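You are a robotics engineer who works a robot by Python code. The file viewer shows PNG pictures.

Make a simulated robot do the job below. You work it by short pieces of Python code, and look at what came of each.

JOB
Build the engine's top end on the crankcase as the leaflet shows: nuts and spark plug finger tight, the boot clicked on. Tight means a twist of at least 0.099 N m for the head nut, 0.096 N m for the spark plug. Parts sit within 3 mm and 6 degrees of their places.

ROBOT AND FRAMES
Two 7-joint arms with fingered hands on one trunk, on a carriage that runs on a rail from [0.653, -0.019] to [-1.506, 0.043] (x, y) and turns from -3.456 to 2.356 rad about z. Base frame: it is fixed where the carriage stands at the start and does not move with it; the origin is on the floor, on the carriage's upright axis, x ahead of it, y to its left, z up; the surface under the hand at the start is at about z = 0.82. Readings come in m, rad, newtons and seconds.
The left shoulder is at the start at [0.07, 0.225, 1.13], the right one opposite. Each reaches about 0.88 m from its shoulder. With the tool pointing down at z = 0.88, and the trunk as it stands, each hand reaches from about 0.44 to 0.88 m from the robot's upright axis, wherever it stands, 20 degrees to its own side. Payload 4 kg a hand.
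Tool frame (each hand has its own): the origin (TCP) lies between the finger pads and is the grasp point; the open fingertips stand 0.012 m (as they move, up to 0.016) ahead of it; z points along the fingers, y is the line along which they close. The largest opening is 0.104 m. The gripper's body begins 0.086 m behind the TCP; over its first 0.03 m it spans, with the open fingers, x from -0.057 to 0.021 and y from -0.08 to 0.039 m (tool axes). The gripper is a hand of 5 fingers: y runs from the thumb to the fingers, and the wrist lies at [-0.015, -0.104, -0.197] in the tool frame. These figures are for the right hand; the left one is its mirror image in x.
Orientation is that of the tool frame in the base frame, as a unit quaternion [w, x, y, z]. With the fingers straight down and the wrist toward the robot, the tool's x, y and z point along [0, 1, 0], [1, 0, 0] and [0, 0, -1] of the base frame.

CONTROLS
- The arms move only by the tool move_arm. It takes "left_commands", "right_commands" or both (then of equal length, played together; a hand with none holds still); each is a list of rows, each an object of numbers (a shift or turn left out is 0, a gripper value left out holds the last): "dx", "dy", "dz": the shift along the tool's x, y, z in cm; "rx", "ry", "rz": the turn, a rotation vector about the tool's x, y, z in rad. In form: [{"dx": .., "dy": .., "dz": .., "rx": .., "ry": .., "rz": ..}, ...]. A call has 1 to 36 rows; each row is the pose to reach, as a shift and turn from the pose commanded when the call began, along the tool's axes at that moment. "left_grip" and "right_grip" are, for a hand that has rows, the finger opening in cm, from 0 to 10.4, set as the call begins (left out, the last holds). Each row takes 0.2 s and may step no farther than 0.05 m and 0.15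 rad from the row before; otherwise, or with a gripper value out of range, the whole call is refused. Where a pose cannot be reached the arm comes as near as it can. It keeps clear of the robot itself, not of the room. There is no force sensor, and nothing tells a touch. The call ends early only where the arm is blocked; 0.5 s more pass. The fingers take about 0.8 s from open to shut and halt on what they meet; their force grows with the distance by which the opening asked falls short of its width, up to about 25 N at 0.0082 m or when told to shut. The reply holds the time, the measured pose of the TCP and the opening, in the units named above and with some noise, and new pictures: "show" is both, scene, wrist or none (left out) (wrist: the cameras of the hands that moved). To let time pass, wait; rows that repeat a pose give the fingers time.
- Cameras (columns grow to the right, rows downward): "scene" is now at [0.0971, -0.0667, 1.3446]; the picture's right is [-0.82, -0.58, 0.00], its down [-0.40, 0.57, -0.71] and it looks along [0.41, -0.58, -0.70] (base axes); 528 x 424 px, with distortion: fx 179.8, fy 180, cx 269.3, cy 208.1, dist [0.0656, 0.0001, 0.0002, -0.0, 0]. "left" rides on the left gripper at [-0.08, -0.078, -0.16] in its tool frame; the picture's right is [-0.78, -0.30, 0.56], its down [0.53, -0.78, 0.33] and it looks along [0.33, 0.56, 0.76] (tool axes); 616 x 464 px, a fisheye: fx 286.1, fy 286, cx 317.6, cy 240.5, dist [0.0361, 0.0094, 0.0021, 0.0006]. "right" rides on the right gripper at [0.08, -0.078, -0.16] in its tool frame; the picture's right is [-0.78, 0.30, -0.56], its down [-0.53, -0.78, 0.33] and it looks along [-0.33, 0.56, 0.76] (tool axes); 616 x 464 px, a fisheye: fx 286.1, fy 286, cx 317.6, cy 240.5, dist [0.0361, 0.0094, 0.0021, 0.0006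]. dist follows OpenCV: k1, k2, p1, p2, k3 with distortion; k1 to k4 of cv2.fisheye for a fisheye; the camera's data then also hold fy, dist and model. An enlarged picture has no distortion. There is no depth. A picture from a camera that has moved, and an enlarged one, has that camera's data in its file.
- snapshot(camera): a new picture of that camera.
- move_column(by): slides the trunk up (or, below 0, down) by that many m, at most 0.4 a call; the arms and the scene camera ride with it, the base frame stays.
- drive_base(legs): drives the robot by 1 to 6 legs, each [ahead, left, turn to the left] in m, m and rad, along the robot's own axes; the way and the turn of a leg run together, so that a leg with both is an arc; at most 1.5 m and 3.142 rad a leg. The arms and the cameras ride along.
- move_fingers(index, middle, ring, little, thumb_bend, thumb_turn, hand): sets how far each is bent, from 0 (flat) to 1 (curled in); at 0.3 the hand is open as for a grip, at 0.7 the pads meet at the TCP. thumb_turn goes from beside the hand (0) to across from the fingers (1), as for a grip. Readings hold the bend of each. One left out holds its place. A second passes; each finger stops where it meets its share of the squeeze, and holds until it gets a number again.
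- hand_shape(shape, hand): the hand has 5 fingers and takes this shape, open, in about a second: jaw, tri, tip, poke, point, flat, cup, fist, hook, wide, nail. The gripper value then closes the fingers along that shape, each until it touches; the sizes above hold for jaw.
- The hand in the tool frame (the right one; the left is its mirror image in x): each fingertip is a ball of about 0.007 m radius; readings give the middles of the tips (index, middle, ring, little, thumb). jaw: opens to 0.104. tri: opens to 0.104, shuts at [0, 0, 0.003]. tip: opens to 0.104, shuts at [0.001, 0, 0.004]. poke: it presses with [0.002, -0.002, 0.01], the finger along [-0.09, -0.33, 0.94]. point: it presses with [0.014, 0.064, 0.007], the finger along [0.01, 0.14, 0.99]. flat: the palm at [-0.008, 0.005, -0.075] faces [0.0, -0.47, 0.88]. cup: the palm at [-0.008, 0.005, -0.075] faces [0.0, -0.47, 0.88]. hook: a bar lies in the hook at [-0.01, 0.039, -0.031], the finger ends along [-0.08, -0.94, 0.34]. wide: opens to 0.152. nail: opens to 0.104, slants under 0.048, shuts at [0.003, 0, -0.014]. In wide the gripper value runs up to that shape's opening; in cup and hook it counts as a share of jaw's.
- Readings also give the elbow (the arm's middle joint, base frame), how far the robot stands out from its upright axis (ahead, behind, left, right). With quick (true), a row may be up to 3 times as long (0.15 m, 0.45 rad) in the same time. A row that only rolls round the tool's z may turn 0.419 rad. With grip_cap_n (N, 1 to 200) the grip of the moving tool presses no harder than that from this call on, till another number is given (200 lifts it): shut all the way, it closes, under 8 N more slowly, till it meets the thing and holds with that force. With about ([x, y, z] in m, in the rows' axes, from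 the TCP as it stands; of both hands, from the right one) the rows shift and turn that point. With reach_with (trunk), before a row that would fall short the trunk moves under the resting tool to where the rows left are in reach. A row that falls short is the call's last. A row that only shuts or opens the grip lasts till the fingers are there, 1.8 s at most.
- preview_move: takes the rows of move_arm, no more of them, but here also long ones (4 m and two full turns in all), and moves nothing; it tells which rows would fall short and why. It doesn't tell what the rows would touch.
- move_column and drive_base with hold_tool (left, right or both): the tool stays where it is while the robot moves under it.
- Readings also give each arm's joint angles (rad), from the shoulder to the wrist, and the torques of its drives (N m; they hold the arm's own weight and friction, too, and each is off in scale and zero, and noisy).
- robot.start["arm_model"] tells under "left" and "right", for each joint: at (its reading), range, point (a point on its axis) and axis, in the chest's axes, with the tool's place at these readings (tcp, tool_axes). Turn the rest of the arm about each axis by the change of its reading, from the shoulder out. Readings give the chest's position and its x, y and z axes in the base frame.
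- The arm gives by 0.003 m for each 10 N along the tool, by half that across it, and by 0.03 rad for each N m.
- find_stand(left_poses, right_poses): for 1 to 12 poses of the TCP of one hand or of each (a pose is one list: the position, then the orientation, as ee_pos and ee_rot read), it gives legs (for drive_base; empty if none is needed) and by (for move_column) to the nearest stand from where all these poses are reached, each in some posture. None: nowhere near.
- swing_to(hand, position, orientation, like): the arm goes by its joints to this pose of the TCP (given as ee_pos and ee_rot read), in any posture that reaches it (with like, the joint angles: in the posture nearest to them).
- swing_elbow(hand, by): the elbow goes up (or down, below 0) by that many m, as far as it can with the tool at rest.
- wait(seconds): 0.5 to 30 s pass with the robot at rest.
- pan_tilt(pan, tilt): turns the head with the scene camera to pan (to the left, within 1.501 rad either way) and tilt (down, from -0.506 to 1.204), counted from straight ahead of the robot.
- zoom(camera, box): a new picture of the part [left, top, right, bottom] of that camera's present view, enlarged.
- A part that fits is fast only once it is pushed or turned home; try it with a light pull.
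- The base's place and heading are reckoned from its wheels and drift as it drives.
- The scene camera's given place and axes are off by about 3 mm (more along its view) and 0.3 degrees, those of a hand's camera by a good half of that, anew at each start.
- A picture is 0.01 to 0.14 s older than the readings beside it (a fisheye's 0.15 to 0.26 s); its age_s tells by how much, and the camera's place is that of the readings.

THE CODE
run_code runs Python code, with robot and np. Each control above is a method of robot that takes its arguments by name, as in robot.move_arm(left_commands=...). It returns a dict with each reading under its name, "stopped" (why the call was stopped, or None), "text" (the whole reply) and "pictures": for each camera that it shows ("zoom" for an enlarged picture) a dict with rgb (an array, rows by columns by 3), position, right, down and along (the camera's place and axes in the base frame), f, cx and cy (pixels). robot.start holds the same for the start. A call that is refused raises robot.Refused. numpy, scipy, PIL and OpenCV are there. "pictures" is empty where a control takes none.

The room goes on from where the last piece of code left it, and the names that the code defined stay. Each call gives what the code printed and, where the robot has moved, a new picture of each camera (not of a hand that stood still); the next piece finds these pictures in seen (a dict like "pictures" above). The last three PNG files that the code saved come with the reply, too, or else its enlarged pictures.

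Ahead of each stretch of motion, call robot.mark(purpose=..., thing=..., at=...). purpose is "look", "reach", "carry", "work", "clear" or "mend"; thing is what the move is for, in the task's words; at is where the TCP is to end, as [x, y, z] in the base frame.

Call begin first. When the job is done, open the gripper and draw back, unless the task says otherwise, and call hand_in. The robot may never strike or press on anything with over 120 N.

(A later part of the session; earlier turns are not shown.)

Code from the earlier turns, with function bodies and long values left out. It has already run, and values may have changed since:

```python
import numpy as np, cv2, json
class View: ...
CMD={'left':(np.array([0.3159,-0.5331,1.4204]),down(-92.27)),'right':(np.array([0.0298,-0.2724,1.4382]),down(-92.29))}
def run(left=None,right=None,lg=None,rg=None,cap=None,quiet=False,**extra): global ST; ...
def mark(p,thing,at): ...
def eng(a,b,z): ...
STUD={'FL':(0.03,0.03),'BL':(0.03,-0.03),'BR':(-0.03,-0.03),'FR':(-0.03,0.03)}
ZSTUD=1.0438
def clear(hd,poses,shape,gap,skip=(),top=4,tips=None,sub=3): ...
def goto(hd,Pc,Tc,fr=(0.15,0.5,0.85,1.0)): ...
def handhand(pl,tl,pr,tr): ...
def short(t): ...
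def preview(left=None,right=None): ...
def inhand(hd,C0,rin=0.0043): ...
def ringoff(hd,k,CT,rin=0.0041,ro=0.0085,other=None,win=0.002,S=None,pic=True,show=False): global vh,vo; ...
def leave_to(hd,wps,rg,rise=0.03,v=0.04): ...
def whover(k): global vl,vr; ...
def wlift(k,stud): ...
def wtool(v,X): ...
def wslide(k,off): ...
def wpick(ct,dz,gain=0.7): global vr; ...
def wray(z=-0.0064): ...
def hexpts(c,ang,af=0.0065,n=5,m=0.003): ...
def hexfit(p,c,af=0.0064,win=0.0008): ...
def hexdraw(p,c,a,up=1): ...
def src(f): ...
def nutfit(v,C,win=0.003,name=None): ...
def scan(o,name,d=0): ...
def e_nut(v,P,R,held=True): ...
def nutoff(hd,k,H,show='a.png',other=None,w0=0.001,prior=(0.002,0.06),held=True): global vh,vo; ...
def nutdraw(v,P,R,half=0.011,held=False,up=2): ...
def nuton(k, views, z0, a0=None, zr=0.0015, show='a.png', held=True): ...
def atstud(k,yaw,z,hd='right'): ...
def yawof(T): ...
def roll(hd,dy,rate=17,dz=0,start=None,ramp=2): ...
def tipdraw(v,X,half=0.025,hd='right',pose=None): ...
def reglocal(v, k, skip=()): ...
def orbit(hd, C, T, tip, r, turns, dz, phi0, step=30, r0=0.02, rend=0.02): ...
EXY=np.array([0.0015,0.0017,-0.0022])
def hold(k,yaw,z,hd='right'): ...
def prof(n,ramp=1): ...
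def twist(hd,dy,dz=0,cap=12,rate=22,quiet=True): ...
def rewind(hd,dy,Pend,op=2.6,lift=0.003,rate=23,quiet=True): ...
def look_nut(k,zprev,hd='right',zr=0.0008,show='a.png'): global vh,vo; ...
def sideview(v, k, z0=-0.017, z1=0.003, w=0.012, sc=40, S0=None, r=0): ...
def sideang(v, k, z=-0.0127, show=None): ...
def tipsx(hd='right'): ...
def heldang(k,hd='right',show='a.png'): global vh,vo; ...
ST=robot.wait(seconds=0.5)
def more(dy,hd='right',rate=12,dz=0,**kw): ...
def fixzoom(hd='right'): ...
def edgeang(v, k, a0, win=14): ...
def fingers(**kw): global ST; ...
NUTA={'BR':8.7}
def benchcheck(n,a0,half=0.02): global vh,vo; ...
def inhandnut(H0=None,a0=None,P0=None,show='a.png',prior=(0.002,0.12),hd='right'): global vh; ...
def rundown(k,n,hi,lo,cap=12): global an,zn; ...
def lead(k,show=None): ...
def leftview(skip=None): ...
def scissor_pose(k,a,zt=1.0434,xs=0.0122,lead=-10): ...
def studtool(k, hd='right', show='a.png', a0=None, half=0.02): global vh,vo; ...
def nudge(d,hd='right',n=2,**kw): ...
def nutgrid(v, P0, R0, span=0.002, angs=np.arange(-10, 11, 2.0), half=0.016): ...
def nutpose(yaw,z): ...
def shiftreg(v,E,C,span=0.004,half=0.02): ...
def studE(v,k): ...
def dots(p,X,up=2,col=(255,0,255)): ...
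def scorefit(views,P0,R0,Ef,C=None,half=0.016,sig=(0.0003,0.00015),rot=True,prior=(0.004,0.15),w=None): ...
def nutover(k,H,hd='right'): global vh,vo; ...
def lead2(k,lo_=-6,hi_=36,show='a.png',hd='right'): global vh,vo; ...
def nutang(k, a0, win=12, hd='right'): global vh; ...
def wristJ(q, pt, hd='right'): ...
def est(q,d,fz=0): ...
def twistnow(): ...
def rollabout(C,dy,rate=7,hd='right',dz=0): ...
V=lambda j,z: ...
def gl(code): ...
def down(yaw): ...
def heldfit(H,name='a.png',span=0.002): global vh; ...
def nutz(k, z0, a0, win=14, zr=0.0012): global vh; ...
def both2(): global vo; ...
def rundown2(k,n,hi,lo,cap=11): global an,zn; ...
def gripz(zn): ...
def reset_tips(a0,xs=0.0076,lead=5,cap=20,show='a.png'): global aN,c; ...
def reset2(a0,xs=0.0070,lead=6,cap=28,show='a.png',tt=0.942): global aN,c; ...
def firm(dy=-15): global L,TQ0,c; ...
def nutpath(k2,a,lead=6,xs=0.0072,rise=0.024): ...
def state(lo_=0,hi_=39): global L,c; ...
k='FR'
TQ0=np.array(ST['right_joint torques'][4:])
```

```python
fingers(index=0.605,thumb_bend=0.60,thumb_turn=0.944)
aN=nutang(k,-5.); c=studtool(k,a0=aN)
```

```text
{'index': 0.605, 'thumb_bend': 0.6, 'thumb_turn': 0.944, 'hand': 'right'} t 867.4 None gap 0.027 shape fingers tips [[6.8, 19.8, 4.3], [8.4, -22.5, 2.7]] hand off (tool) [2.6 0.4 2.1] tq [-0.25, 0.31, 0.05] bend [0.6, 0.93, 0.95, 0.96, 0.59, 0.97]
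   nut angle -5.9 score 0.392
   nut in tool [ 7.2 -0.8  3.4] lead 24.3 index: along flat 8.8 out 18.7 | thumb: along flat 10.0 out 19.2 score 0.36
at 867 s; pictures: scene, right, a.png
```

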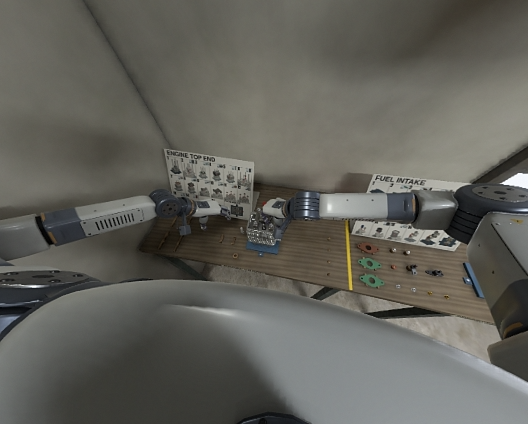

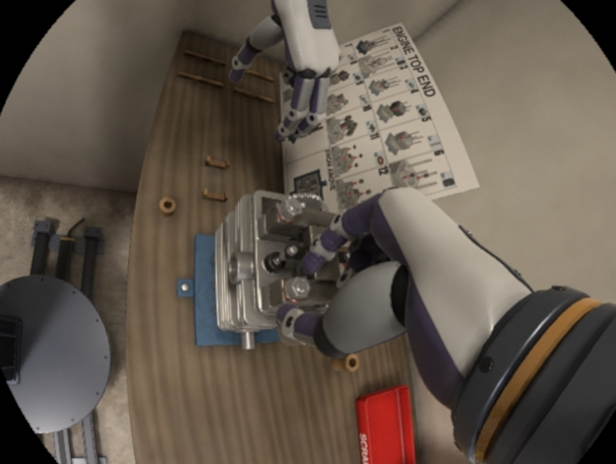

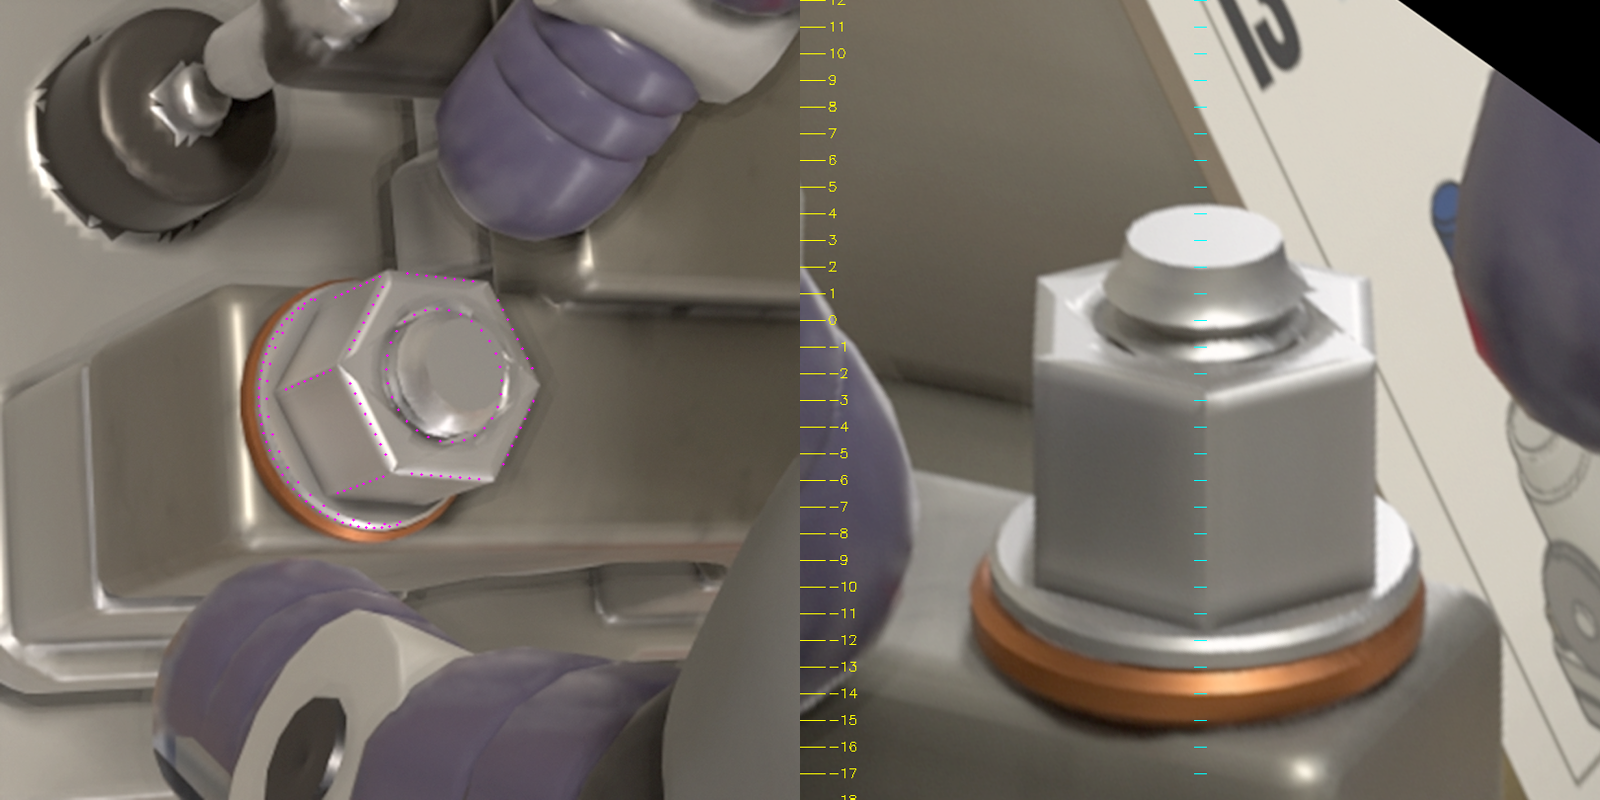

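```python
NUTA['FR']=aN%60
k='FL'; aN=24.2-60
tp=np.array(ST['right_fingertips']); ps=nutpath(k,aN,lead=5,xs=0.0068); cl=clear('right',[(P+EXY,T) for P,T in ps],'tip',0.024,tips=tp); print(len(ps),cl); print(short(preview(right=ps)))
```

```text
(pl, tl, pr, tr)
8 [(4.2, 'railL', 'f0'), (4.8, 'nutFL', 'f0'), (6.1, 'nutFR', 'f0'), (7.6, 'bridge', 'f0')]
every row is in reach
at 867 s; pictures: scene
```

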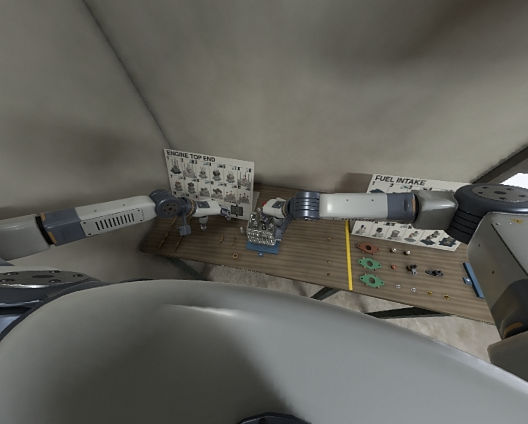

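```python
hh=[handhand(CMD['left'],np.array(ST['left_fingertips']),scissor_pose(k,aN-d,zt=1.043,xs=0.007,lead=5),tp) for d in (0,20,40)]; print(hh)
if min(h[0] for h in hh)>15:
    mark('reach','head nut',ps[-1][0]+EXY)
    run(right=ps,cap=28,quiet=True)
    aN=nutang(k,aN); c=studtool(k,a0=aN); print(tipsx(),ST['t'])
```

```text
[(np.float64(93.6), 'f0', 'f0'), (np.float64(102.0), 'f0', 'f0'), (np.float64(78.6), 'camera', 'camera')]
   nut angle -35.3 score 0.38
   nut in tool [ 7.1 -0.8  3. ] lead 5.3 index: along flat 2.2 out 20.5 | thumb: along flat 1.6 out 21.7 score 0.36
[[6.8, 19.8, 4.3], [6.7, -22.6, 2.8]] 869.3
at 869 s; pictures: scene, right, a.png
```

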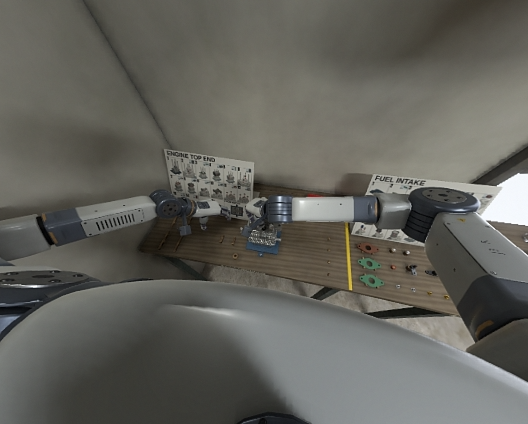

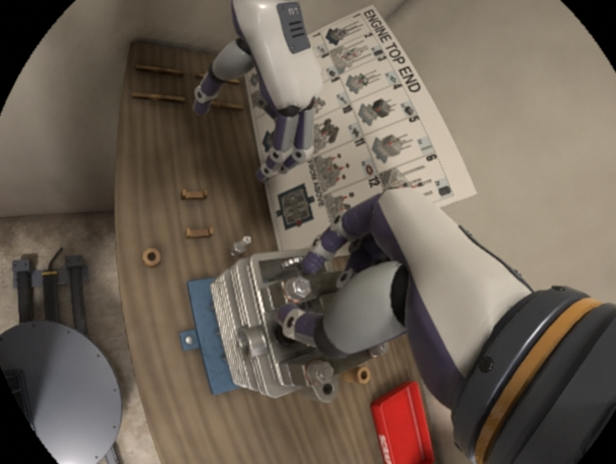

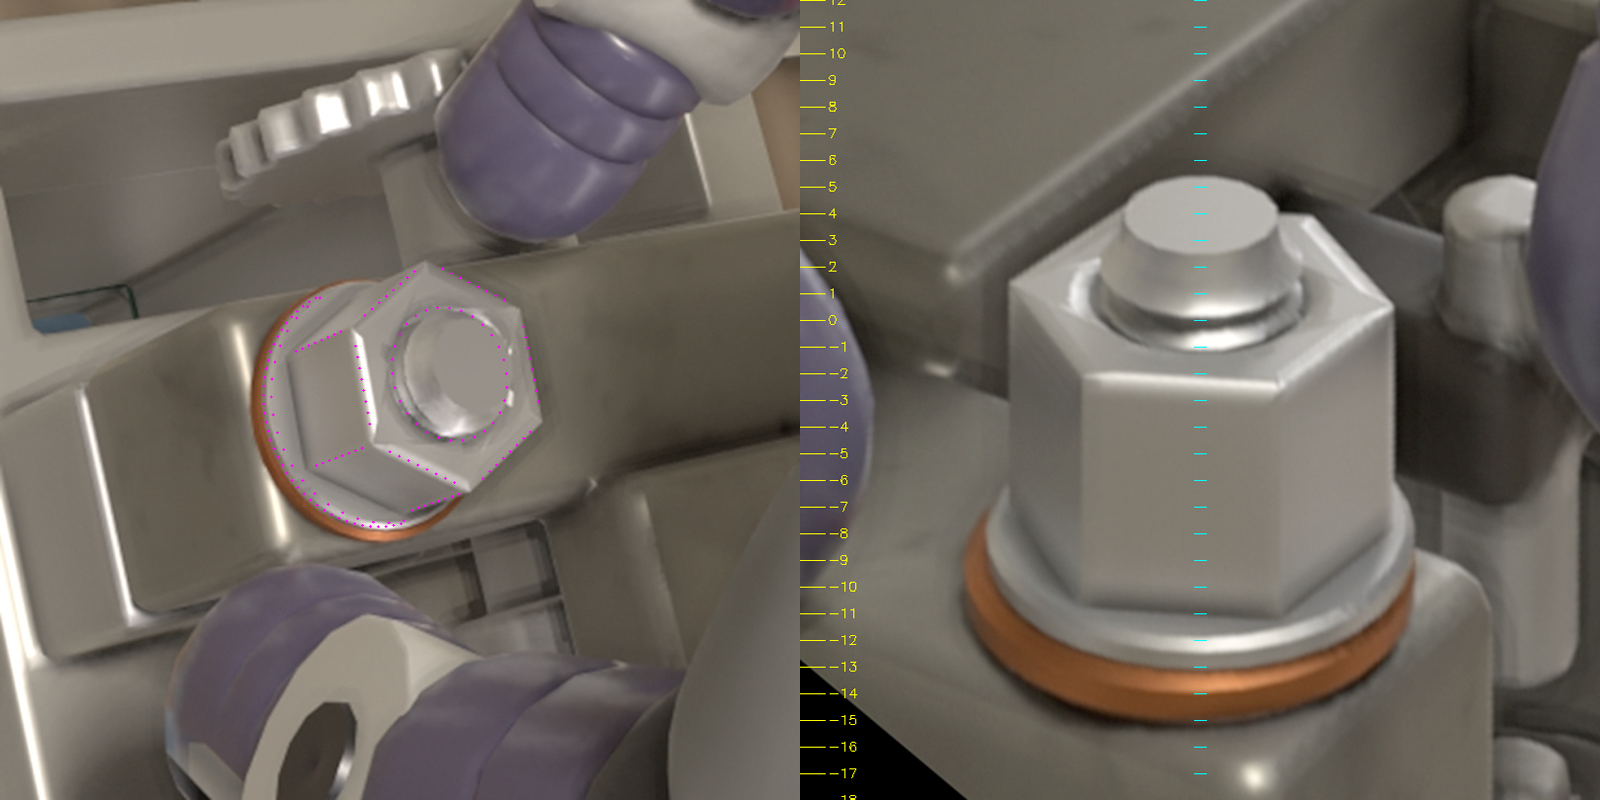

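```python
mark('work','head nut',CMD['right'][0]+EXY)
TQ0=np.array(ST['right_joint torques'][4:]); print(TQ0)
fingers(index=0.78,thumb_bend=0.78,thumb_turn=0.942); c=studtool(k,a0=aN,show=None)
rollabout(eng(*STUD[k],ZSTUD),-13,rate=13); state(0,27)
```

```text
[-0.37  0.46  0.09]
{'index': 0.78, 'thumb_bend': 0.78, 'thumb_turn': 0.942, 'hand': 'right'} t 870.5 None gap 0.0071 shape fingers tips [[7.2, 13.4, 2.5], [12.3, -7.9, 2.1]] hand off (tool) [-0.8 -1.   3.8] tq [-0.45, 1.37, 0.31] bend [0.66, 0.93, 0.95, 0.96, 0.69, 0.96]
   nut in tool [7.3 3.4 2.6] lead 5.3 index: along flat 1.0 out 9.9 | thumb: along flat 6.0 out 10.8 score 0.27
yaw -53.8 t 871.2 gap 0.0016 tips [[6.4, 12.2, 1.6], [16.0, -4.4, 1.0]] hand off (tool) [ 1.4 -1.3  3.3] tq [-0.89, 0.52, 0.25] bend [0.7, 0.93, 0.95, 0.96, 0.71, 0.95]
   lead 17.2 nut angle 23.6 score 0.201
   by the wrist torques: Fx,Fy [ 0.298 -3.021] tightening twist 0.144
   nut in tool [4.7 0.3 2.3] lead 17.1 index: along flat 1.9 out 11.9 | thumb: along flat 12.2 out 1.2 score 0.18
at 871 s; pictures: scene, right, a.png
```

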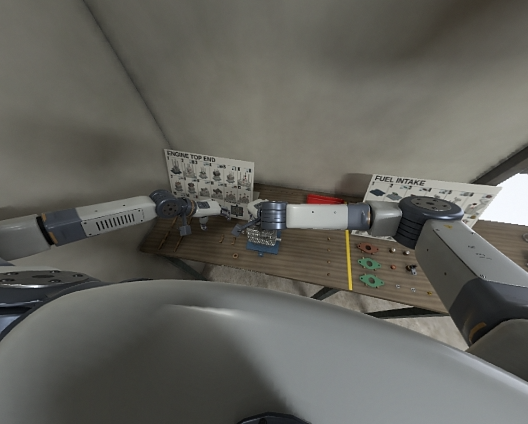

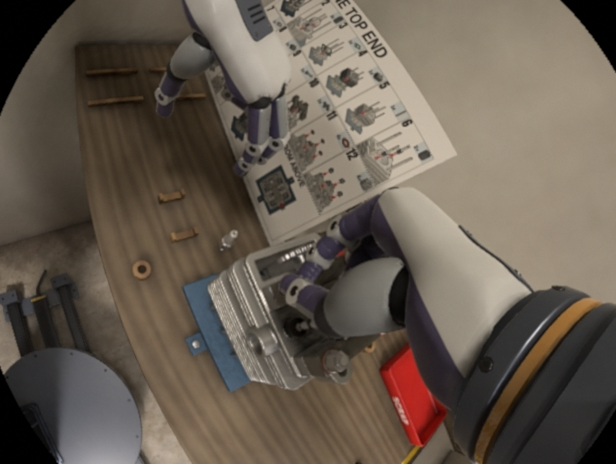

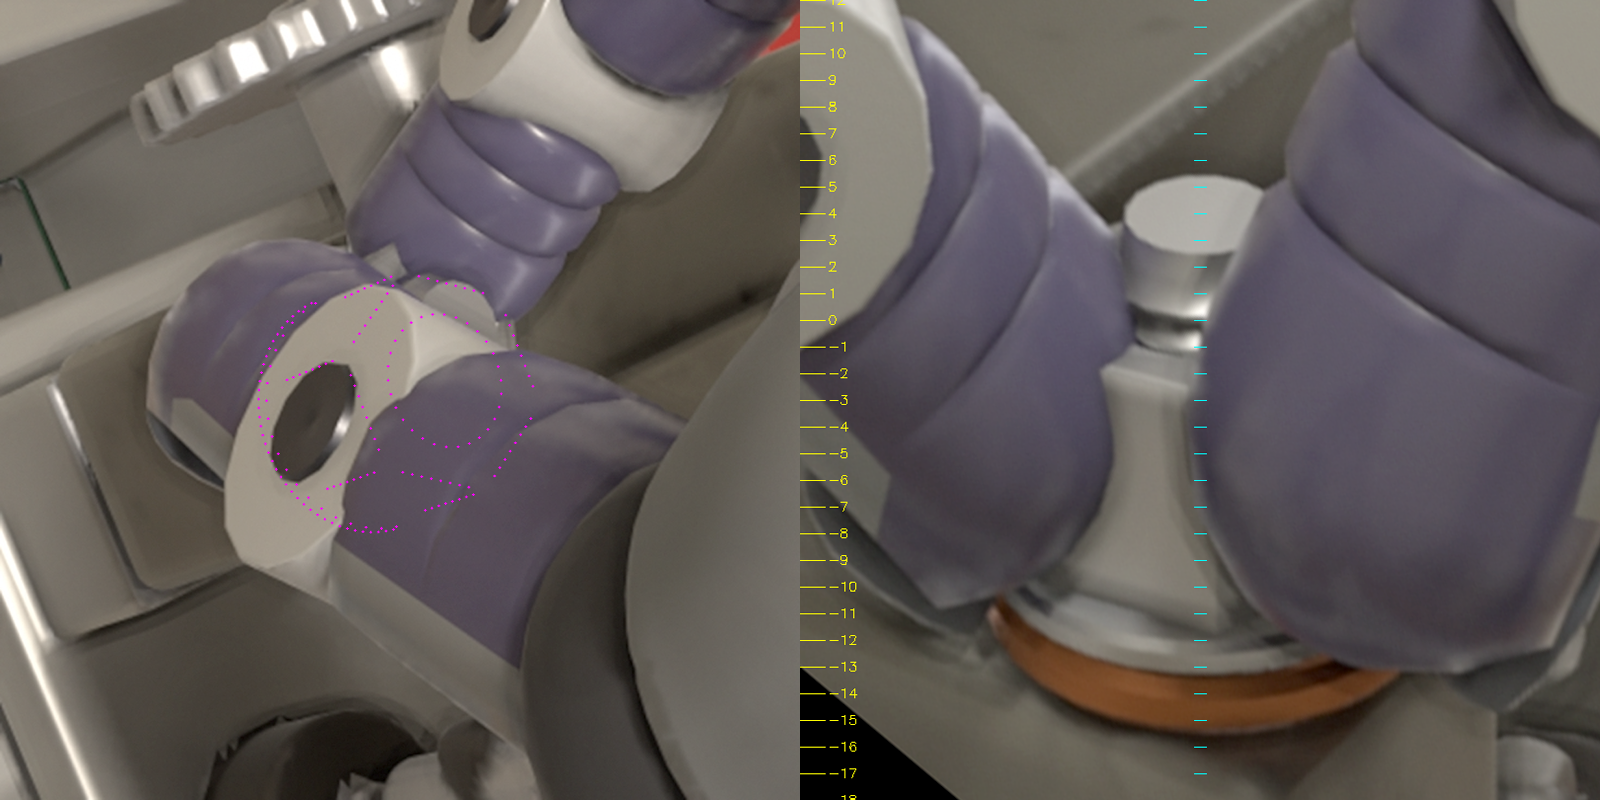

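```python
reset2(-37.,xs=0.0078,lead=5,tt=0.948)
```

```text
{'index': 0.605, 'thumb_bend': 0.6, 'thumb_turn': 0.948, 'hand': 'right'} t 872.5 None gap 0.027 shape fingers tips [[6.1, 20.1, 4.2], [7.0, -22.5, 3.3]] hand off (tool) [ 2.1 -0.3  3.9] tq [-0.38, 0.24, 0.09] bend [0.6, 0.93, 0.95, 0.96, 0.6, 0.97]
   nut angle -54.3 score 0.36
   nut in tool [ 6.1 -0.1  2.6] lead -0.5 index: along flat -0.2 out 20.2 | thumb: along flat 0.8 out 22.4 score 0.36
[-1.7  -0.89  0.  ]
   nut in tool [7.8 0.1 2.5] lead 5.0 index: along flat 3.4 out 19.8 | thumb: along flat 1.2 out 22.6 score 0.36
[[6.1, 20.1, 4.2], [7.0, -22.5, 3.3]]
at 873 s; pictures: scene, right, a.png
```

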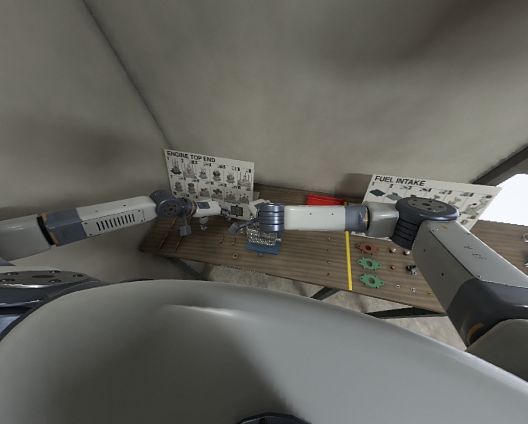

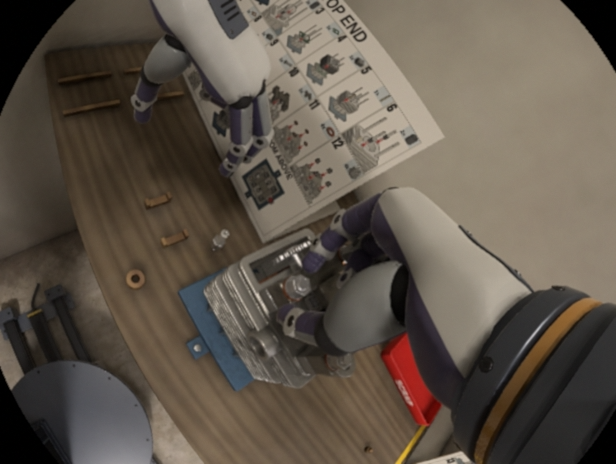

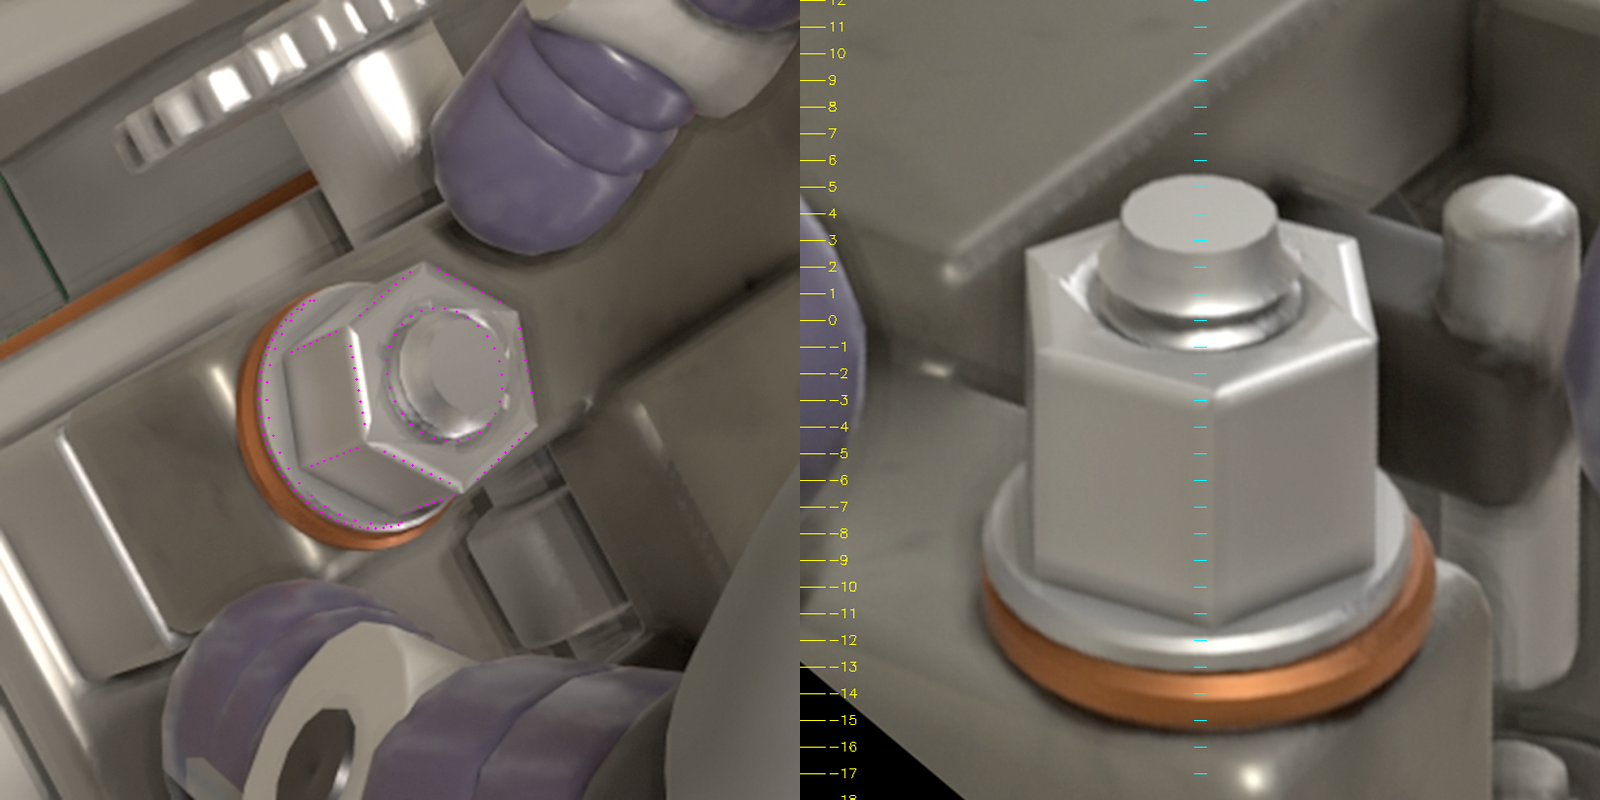

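```python
TQ0=np.array(ST['right_joint torques'][4:]); print(TQ0)
fingers(index=0.78,thumb_bend=0.78); state(-15,15)
```

```text
[-0.49  0.07  0.12]
{'index': 0.78, 'thumb_bend': 0.78, 'hand': 'right'} t 874.6 None gap 0.0037 shape fingers tips [[8.3, 14.1, 2.8], [9.3, -5.1, 2.0]] hand off (tool) [-0.4 -4.3  4.7] tq [-1.15, 1.07, 0.4] bend [0.66, 0.93, 0.95, 0.96, 0.7, 0.98]
   lead 2.2 nut angle 3.1 score 0.27
   by the wrist torques: Fx,Fy [-3.657 -5.309] tightening twist 0.066
   nut in tool [9.9 3.9 1.7] lead 2.0 index: along flat 2.0 out 10.1 | thumb: along flat -0.3 out 9.0 score 0.28
at 875 s; pictures: scene, right, a.png
```

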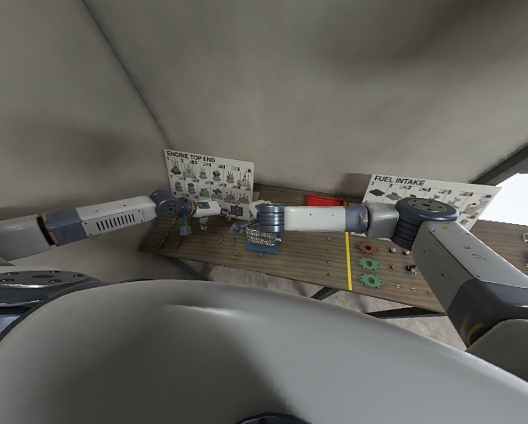

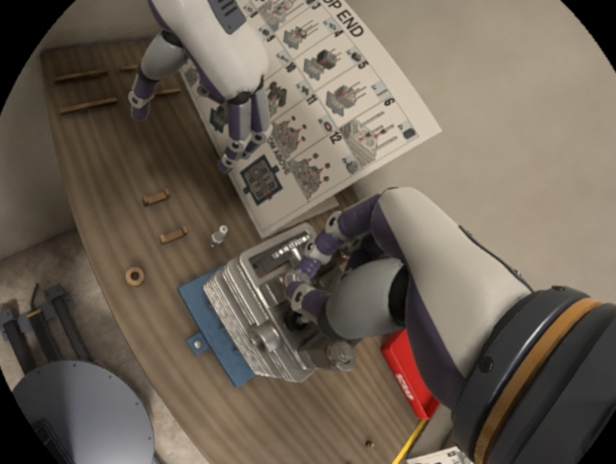

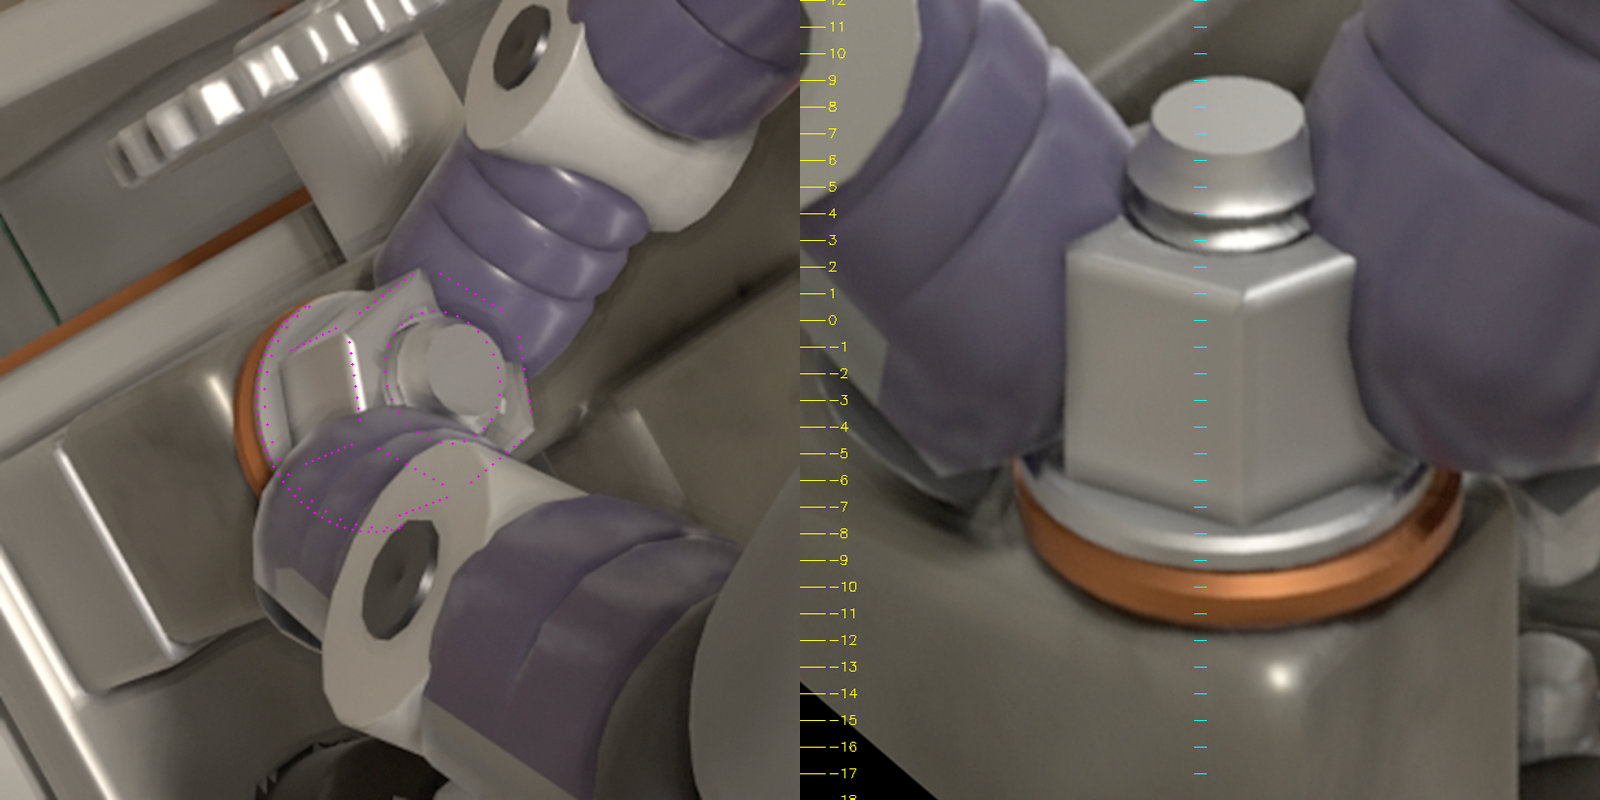

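```python
rollabout(eng(*STUD[k],ZSTUD),-13,rate=13); state(0,27)
```

```text
yaw -72.3 t 875.2 gap 0.0012 tips [[8.7, 11.3, 1.9], [9.1, -3.8, 1.6]] hand off (tool) [-1.1 -3.6  5.3] tq [-1.29, 1.5, 0.59] bend [0.68, 0.93, 0.95, 0.96, 0.71, 0.98]
   lead 9.0 nut angle 56.8 score 0.259
   by the wrist torques: Fx,Fy [-6.541 -5.367] tightening twist 0.174
   nut in tool [11.2  4.1  1.7] lead 8.9 index: along flat 3.6 out 6.7 | thumb: along flat -0.9 out 8.1 score 0.28
at 875 s; pictures: scene, right, a.png
```

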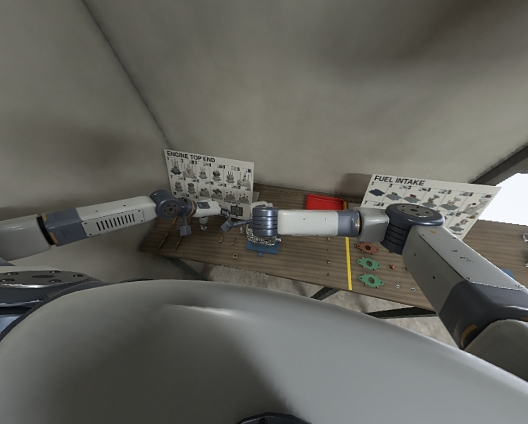

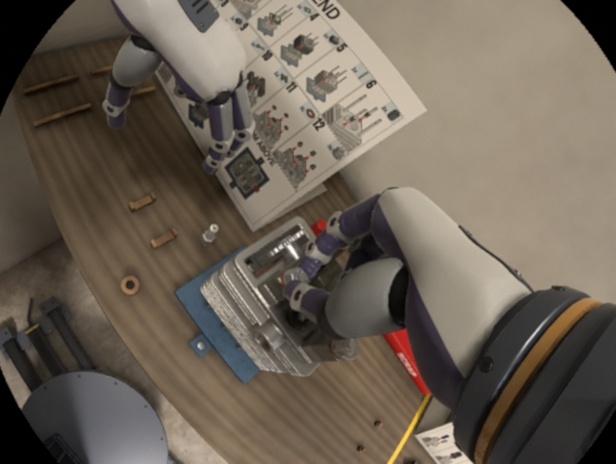

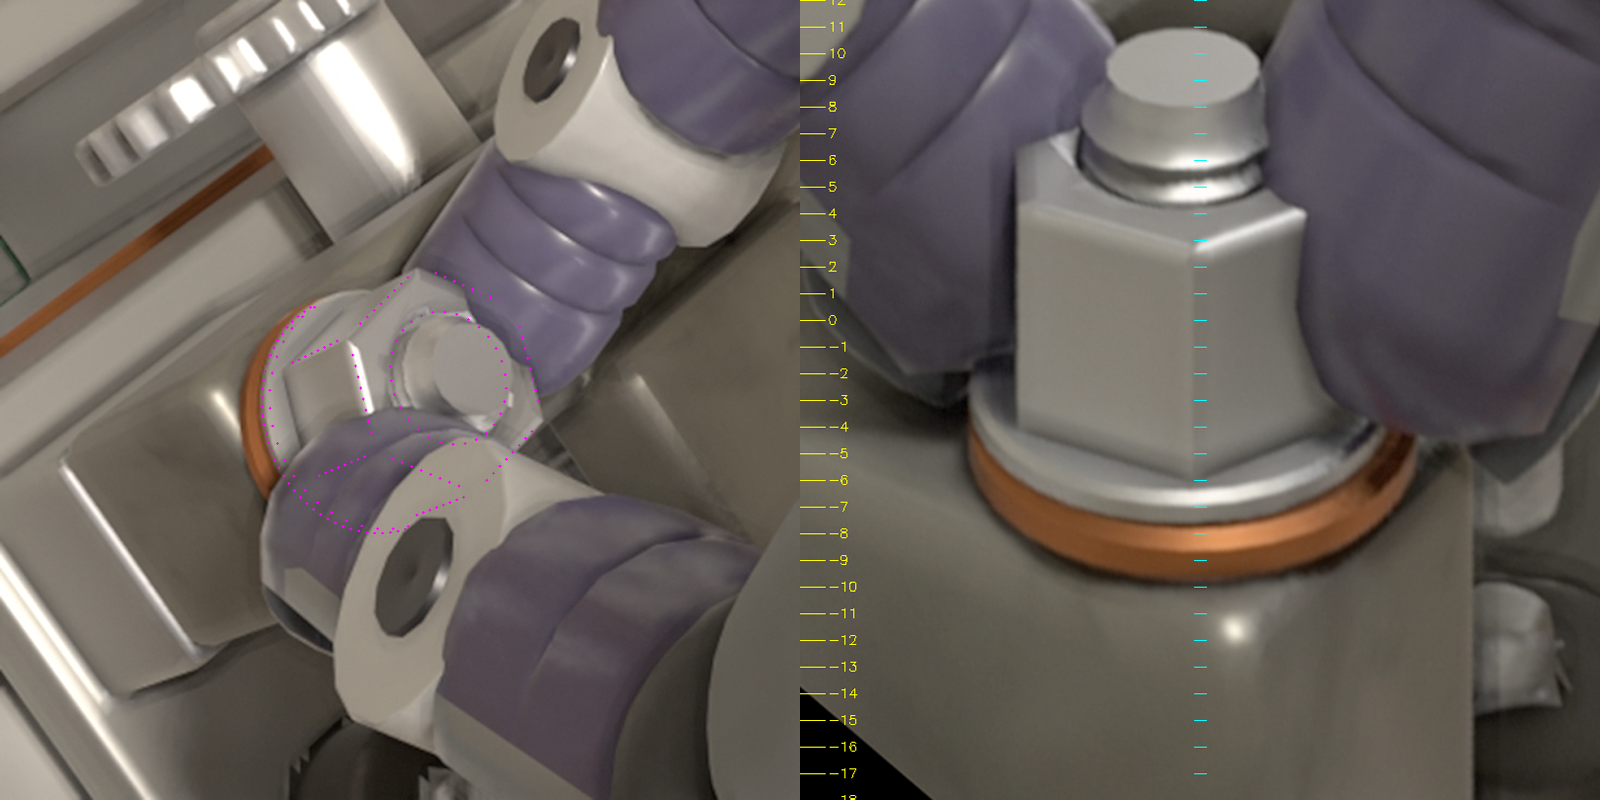

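```python
def reset3(a0,xs=0.0070,lead=6,cap=28,show='a.png',tt=0.942,dz=0,skip60=0):
    global aN,c
    fingers(index=0.605,thumb_bend=0.60,thumb_turn=tt)
    aN=nutang(k,a0); c=studtool(k,a0=aN,show=None); aN+=skip60
    P_,T_=CMD['right']; T2=down(aN-lead); Cn=P_+T_@np.r_[c[:2],0]; P2=Cn-T2@np.array([xs,0.0,0])+[0,0,dz]
    print(np.round(T_.T@(P2-P_)*1000,2))
    n=max(2,int(np.ceil(abs(yawof(T2)-yawof(T_))/7.5))); 
    run(right=goto('right',P2,T2,fr=np.arange(1,n+1)/n),cap=cap,quiet=True)
    c=studtool(k,a0=aN,show=show); print(tipsx())
reset3(-56.,xs=0.0064,lead=5,tt=0.942,dz=0.001)
```

```text
{'index': 0.605, 'thumb_bend': 0.6, 'thumb_turn': 0.942, 'hand': 'right'} t 876.5 None gap 0.027 shape fingers tips [[5.4, 20.1, 4.8], [8.2, -22.1, 2.8]] hand off (tool) [ 1.4 -1.4  3.6] tq [-0.31, -0.04, 0.07] bend [0.6, 0.93, 0.95, 0.96, 0.59, 0.97]
   nut angle -53.6 score 0.386
   nut in tool [ 8.5 -0.   2.3] lead 18.7 index: along flat 9.4 out 18.1 | thumb: along flat 6.8 out 21.0 score 0.37
[ 2.31  1.49 -1.  ]
   nut in tool [6.7 0.3 2.9] lead 5.2 index: along flat 3.0 out 19.6 | thumb: along flat 3.6 out 22.2 score 0.37
[[5.4, 20.1, 4.8], [8.2, -22.1, 2.8]]
at 877 s; pictures: scene, right, a.png
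```

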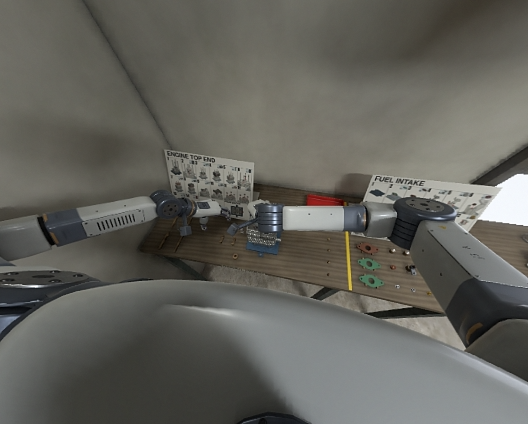

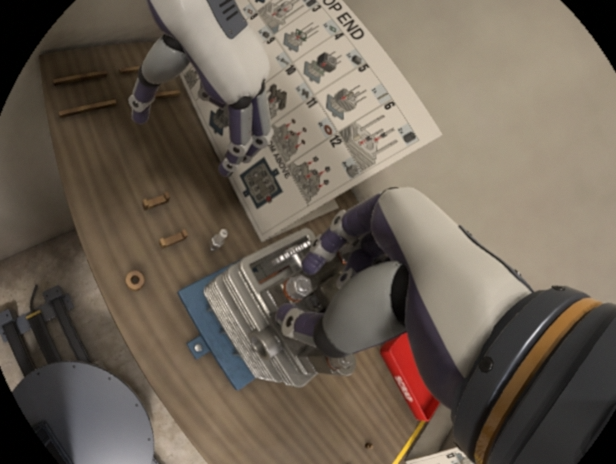

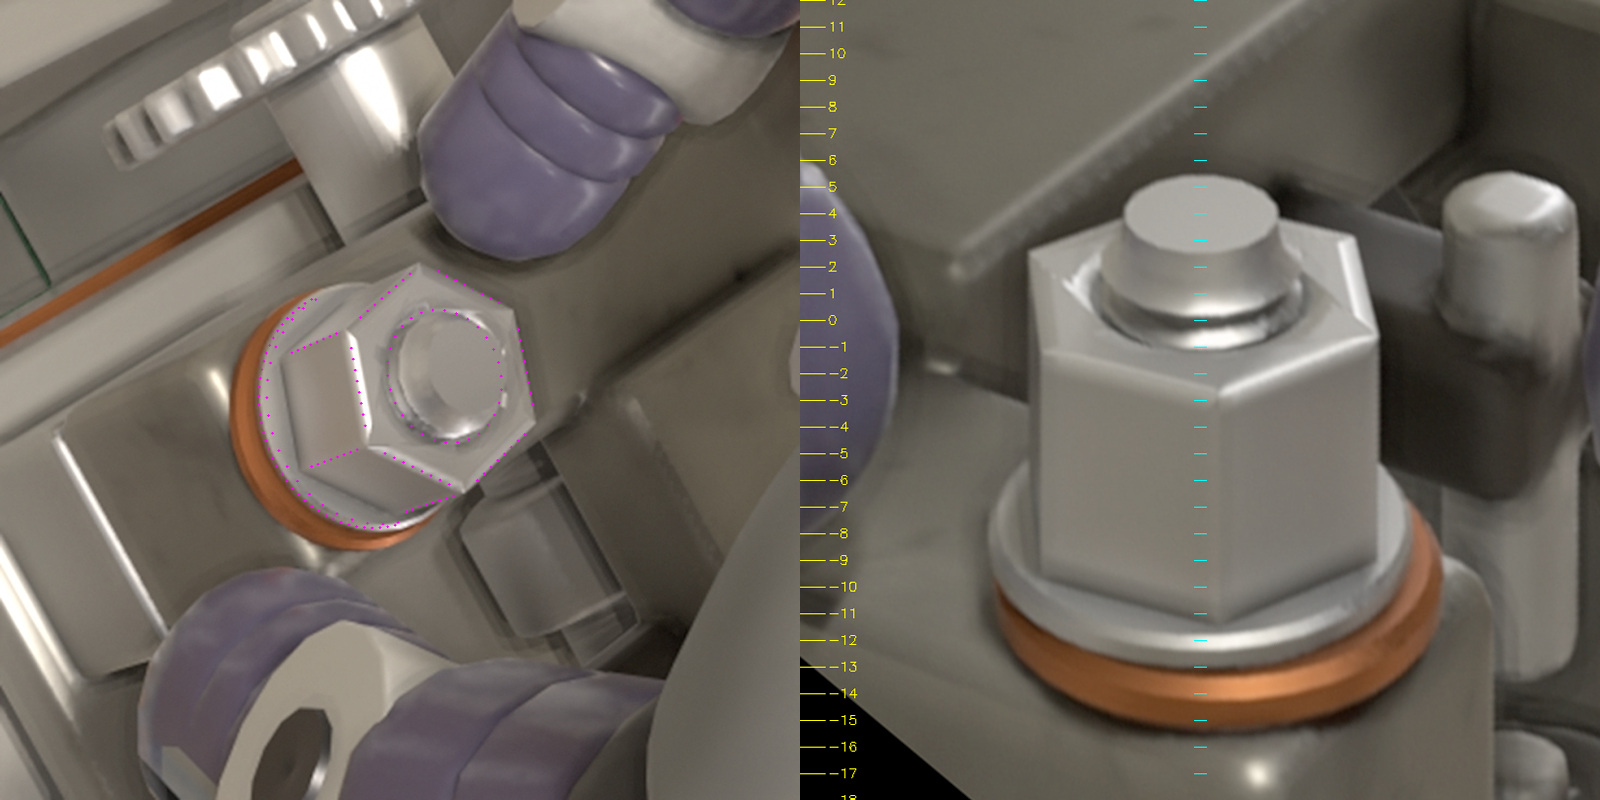

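```python
TQ0=np.array(ST['right_joint torques'][4:]); print(TQ0)
fingers(index=0.78,thumb_bend=0.78); state(-15,15)
```

```text
[-0.44  0.27  0.12]
{'index': 0.78, 'thumb_bend': 0.78, 'hand': 'right'} t 878.6 None gap 0.0071 shape fingers tips [[7.3, 13.9, 3.0], [10.8, -7.9, 0.8]] hand off (tool) [-0.5 -3.   3.8] tq [-0.86, 1.02, 0.35] bend [0.65, 0.93, 0.95, 0.96, 0.69, 0.97]
   lead -0.8 nut angle 0.5 score 0.273
   by the wrist torques: Fx,Fy [-2.871 -3.657] tightening twist 0.076
   nut in tool [6.8 3.8 3.7] lead -0.6 index: along flat -0.6 out 10.1 | thumb: along flat 3.9 out 11.8 score 0.28
at 879 s; pictures: scene, right, a.png
```

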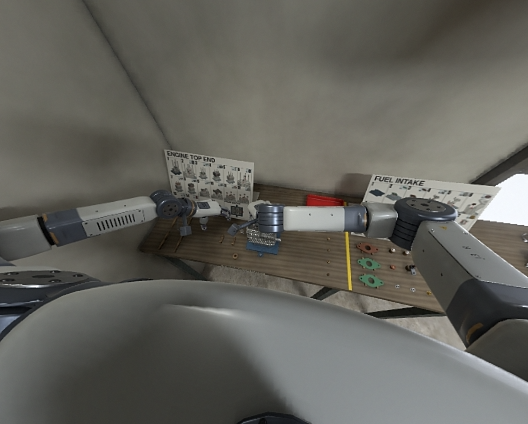

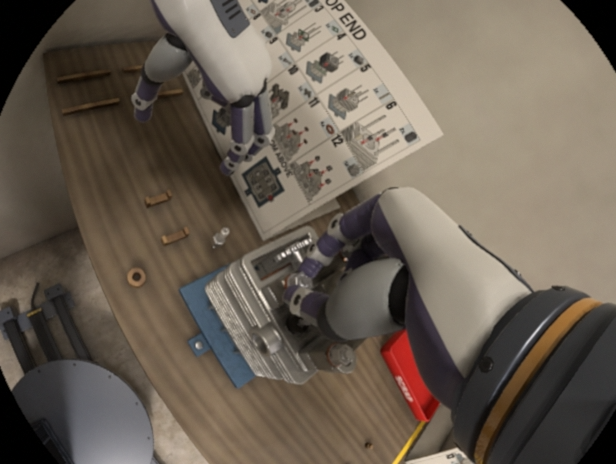

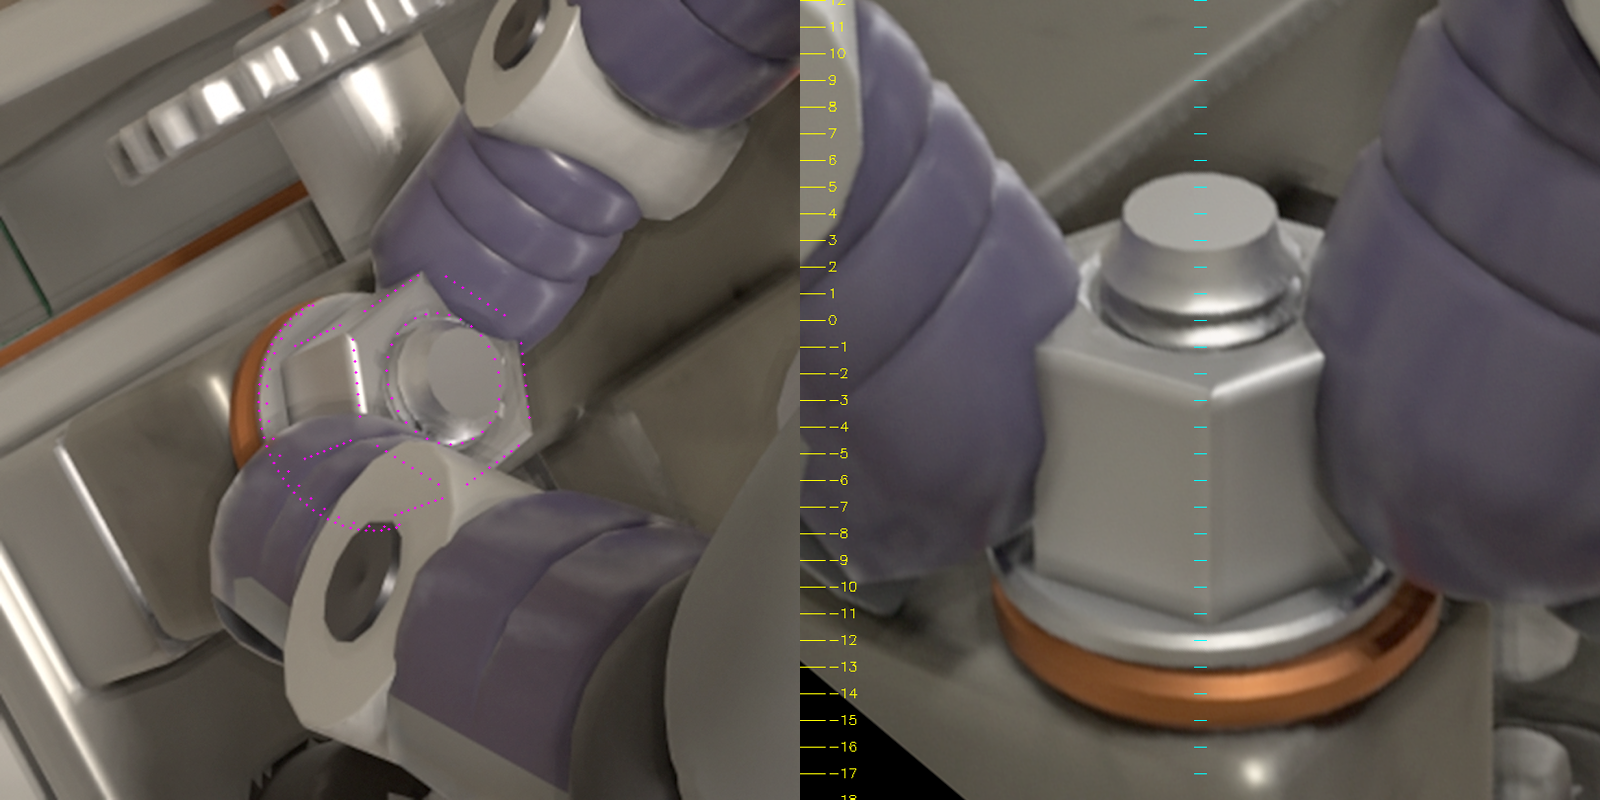

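```python
P_,T_=CMD['right']; Cn=eng(*STUD[k],ZSTUD)+T_@np.array([0,-0.008,0])
rollabout(Cn,-11,rate=6); state(-6,27)
```

```text
yaw -69.6 t 879.3 gap 0.0071 tips [[7.3, 13.9, 3.0], [13.2, -8.7, 1.5]] hand off (tool) [ 1.1 -3.5  4.8] tq [-1.41, 0.62, 0.49] bend [0.66, 0.93, 0.95, 0.96, 0.69, 0.96]
   lead -8.2 nut angle 42.5 score 0.238
   by the wrist torques: Fx,Fy [-1.708 -5.514] tightening twist 0.261
   nut in tool [7.8 3.2 3.7] lead -8.6 index: along flat -1.1 out 10.7 | thumb: along flat 3.6 out 12.5 score 0.24
at 879 s; pictures: scene, right, a.png
```

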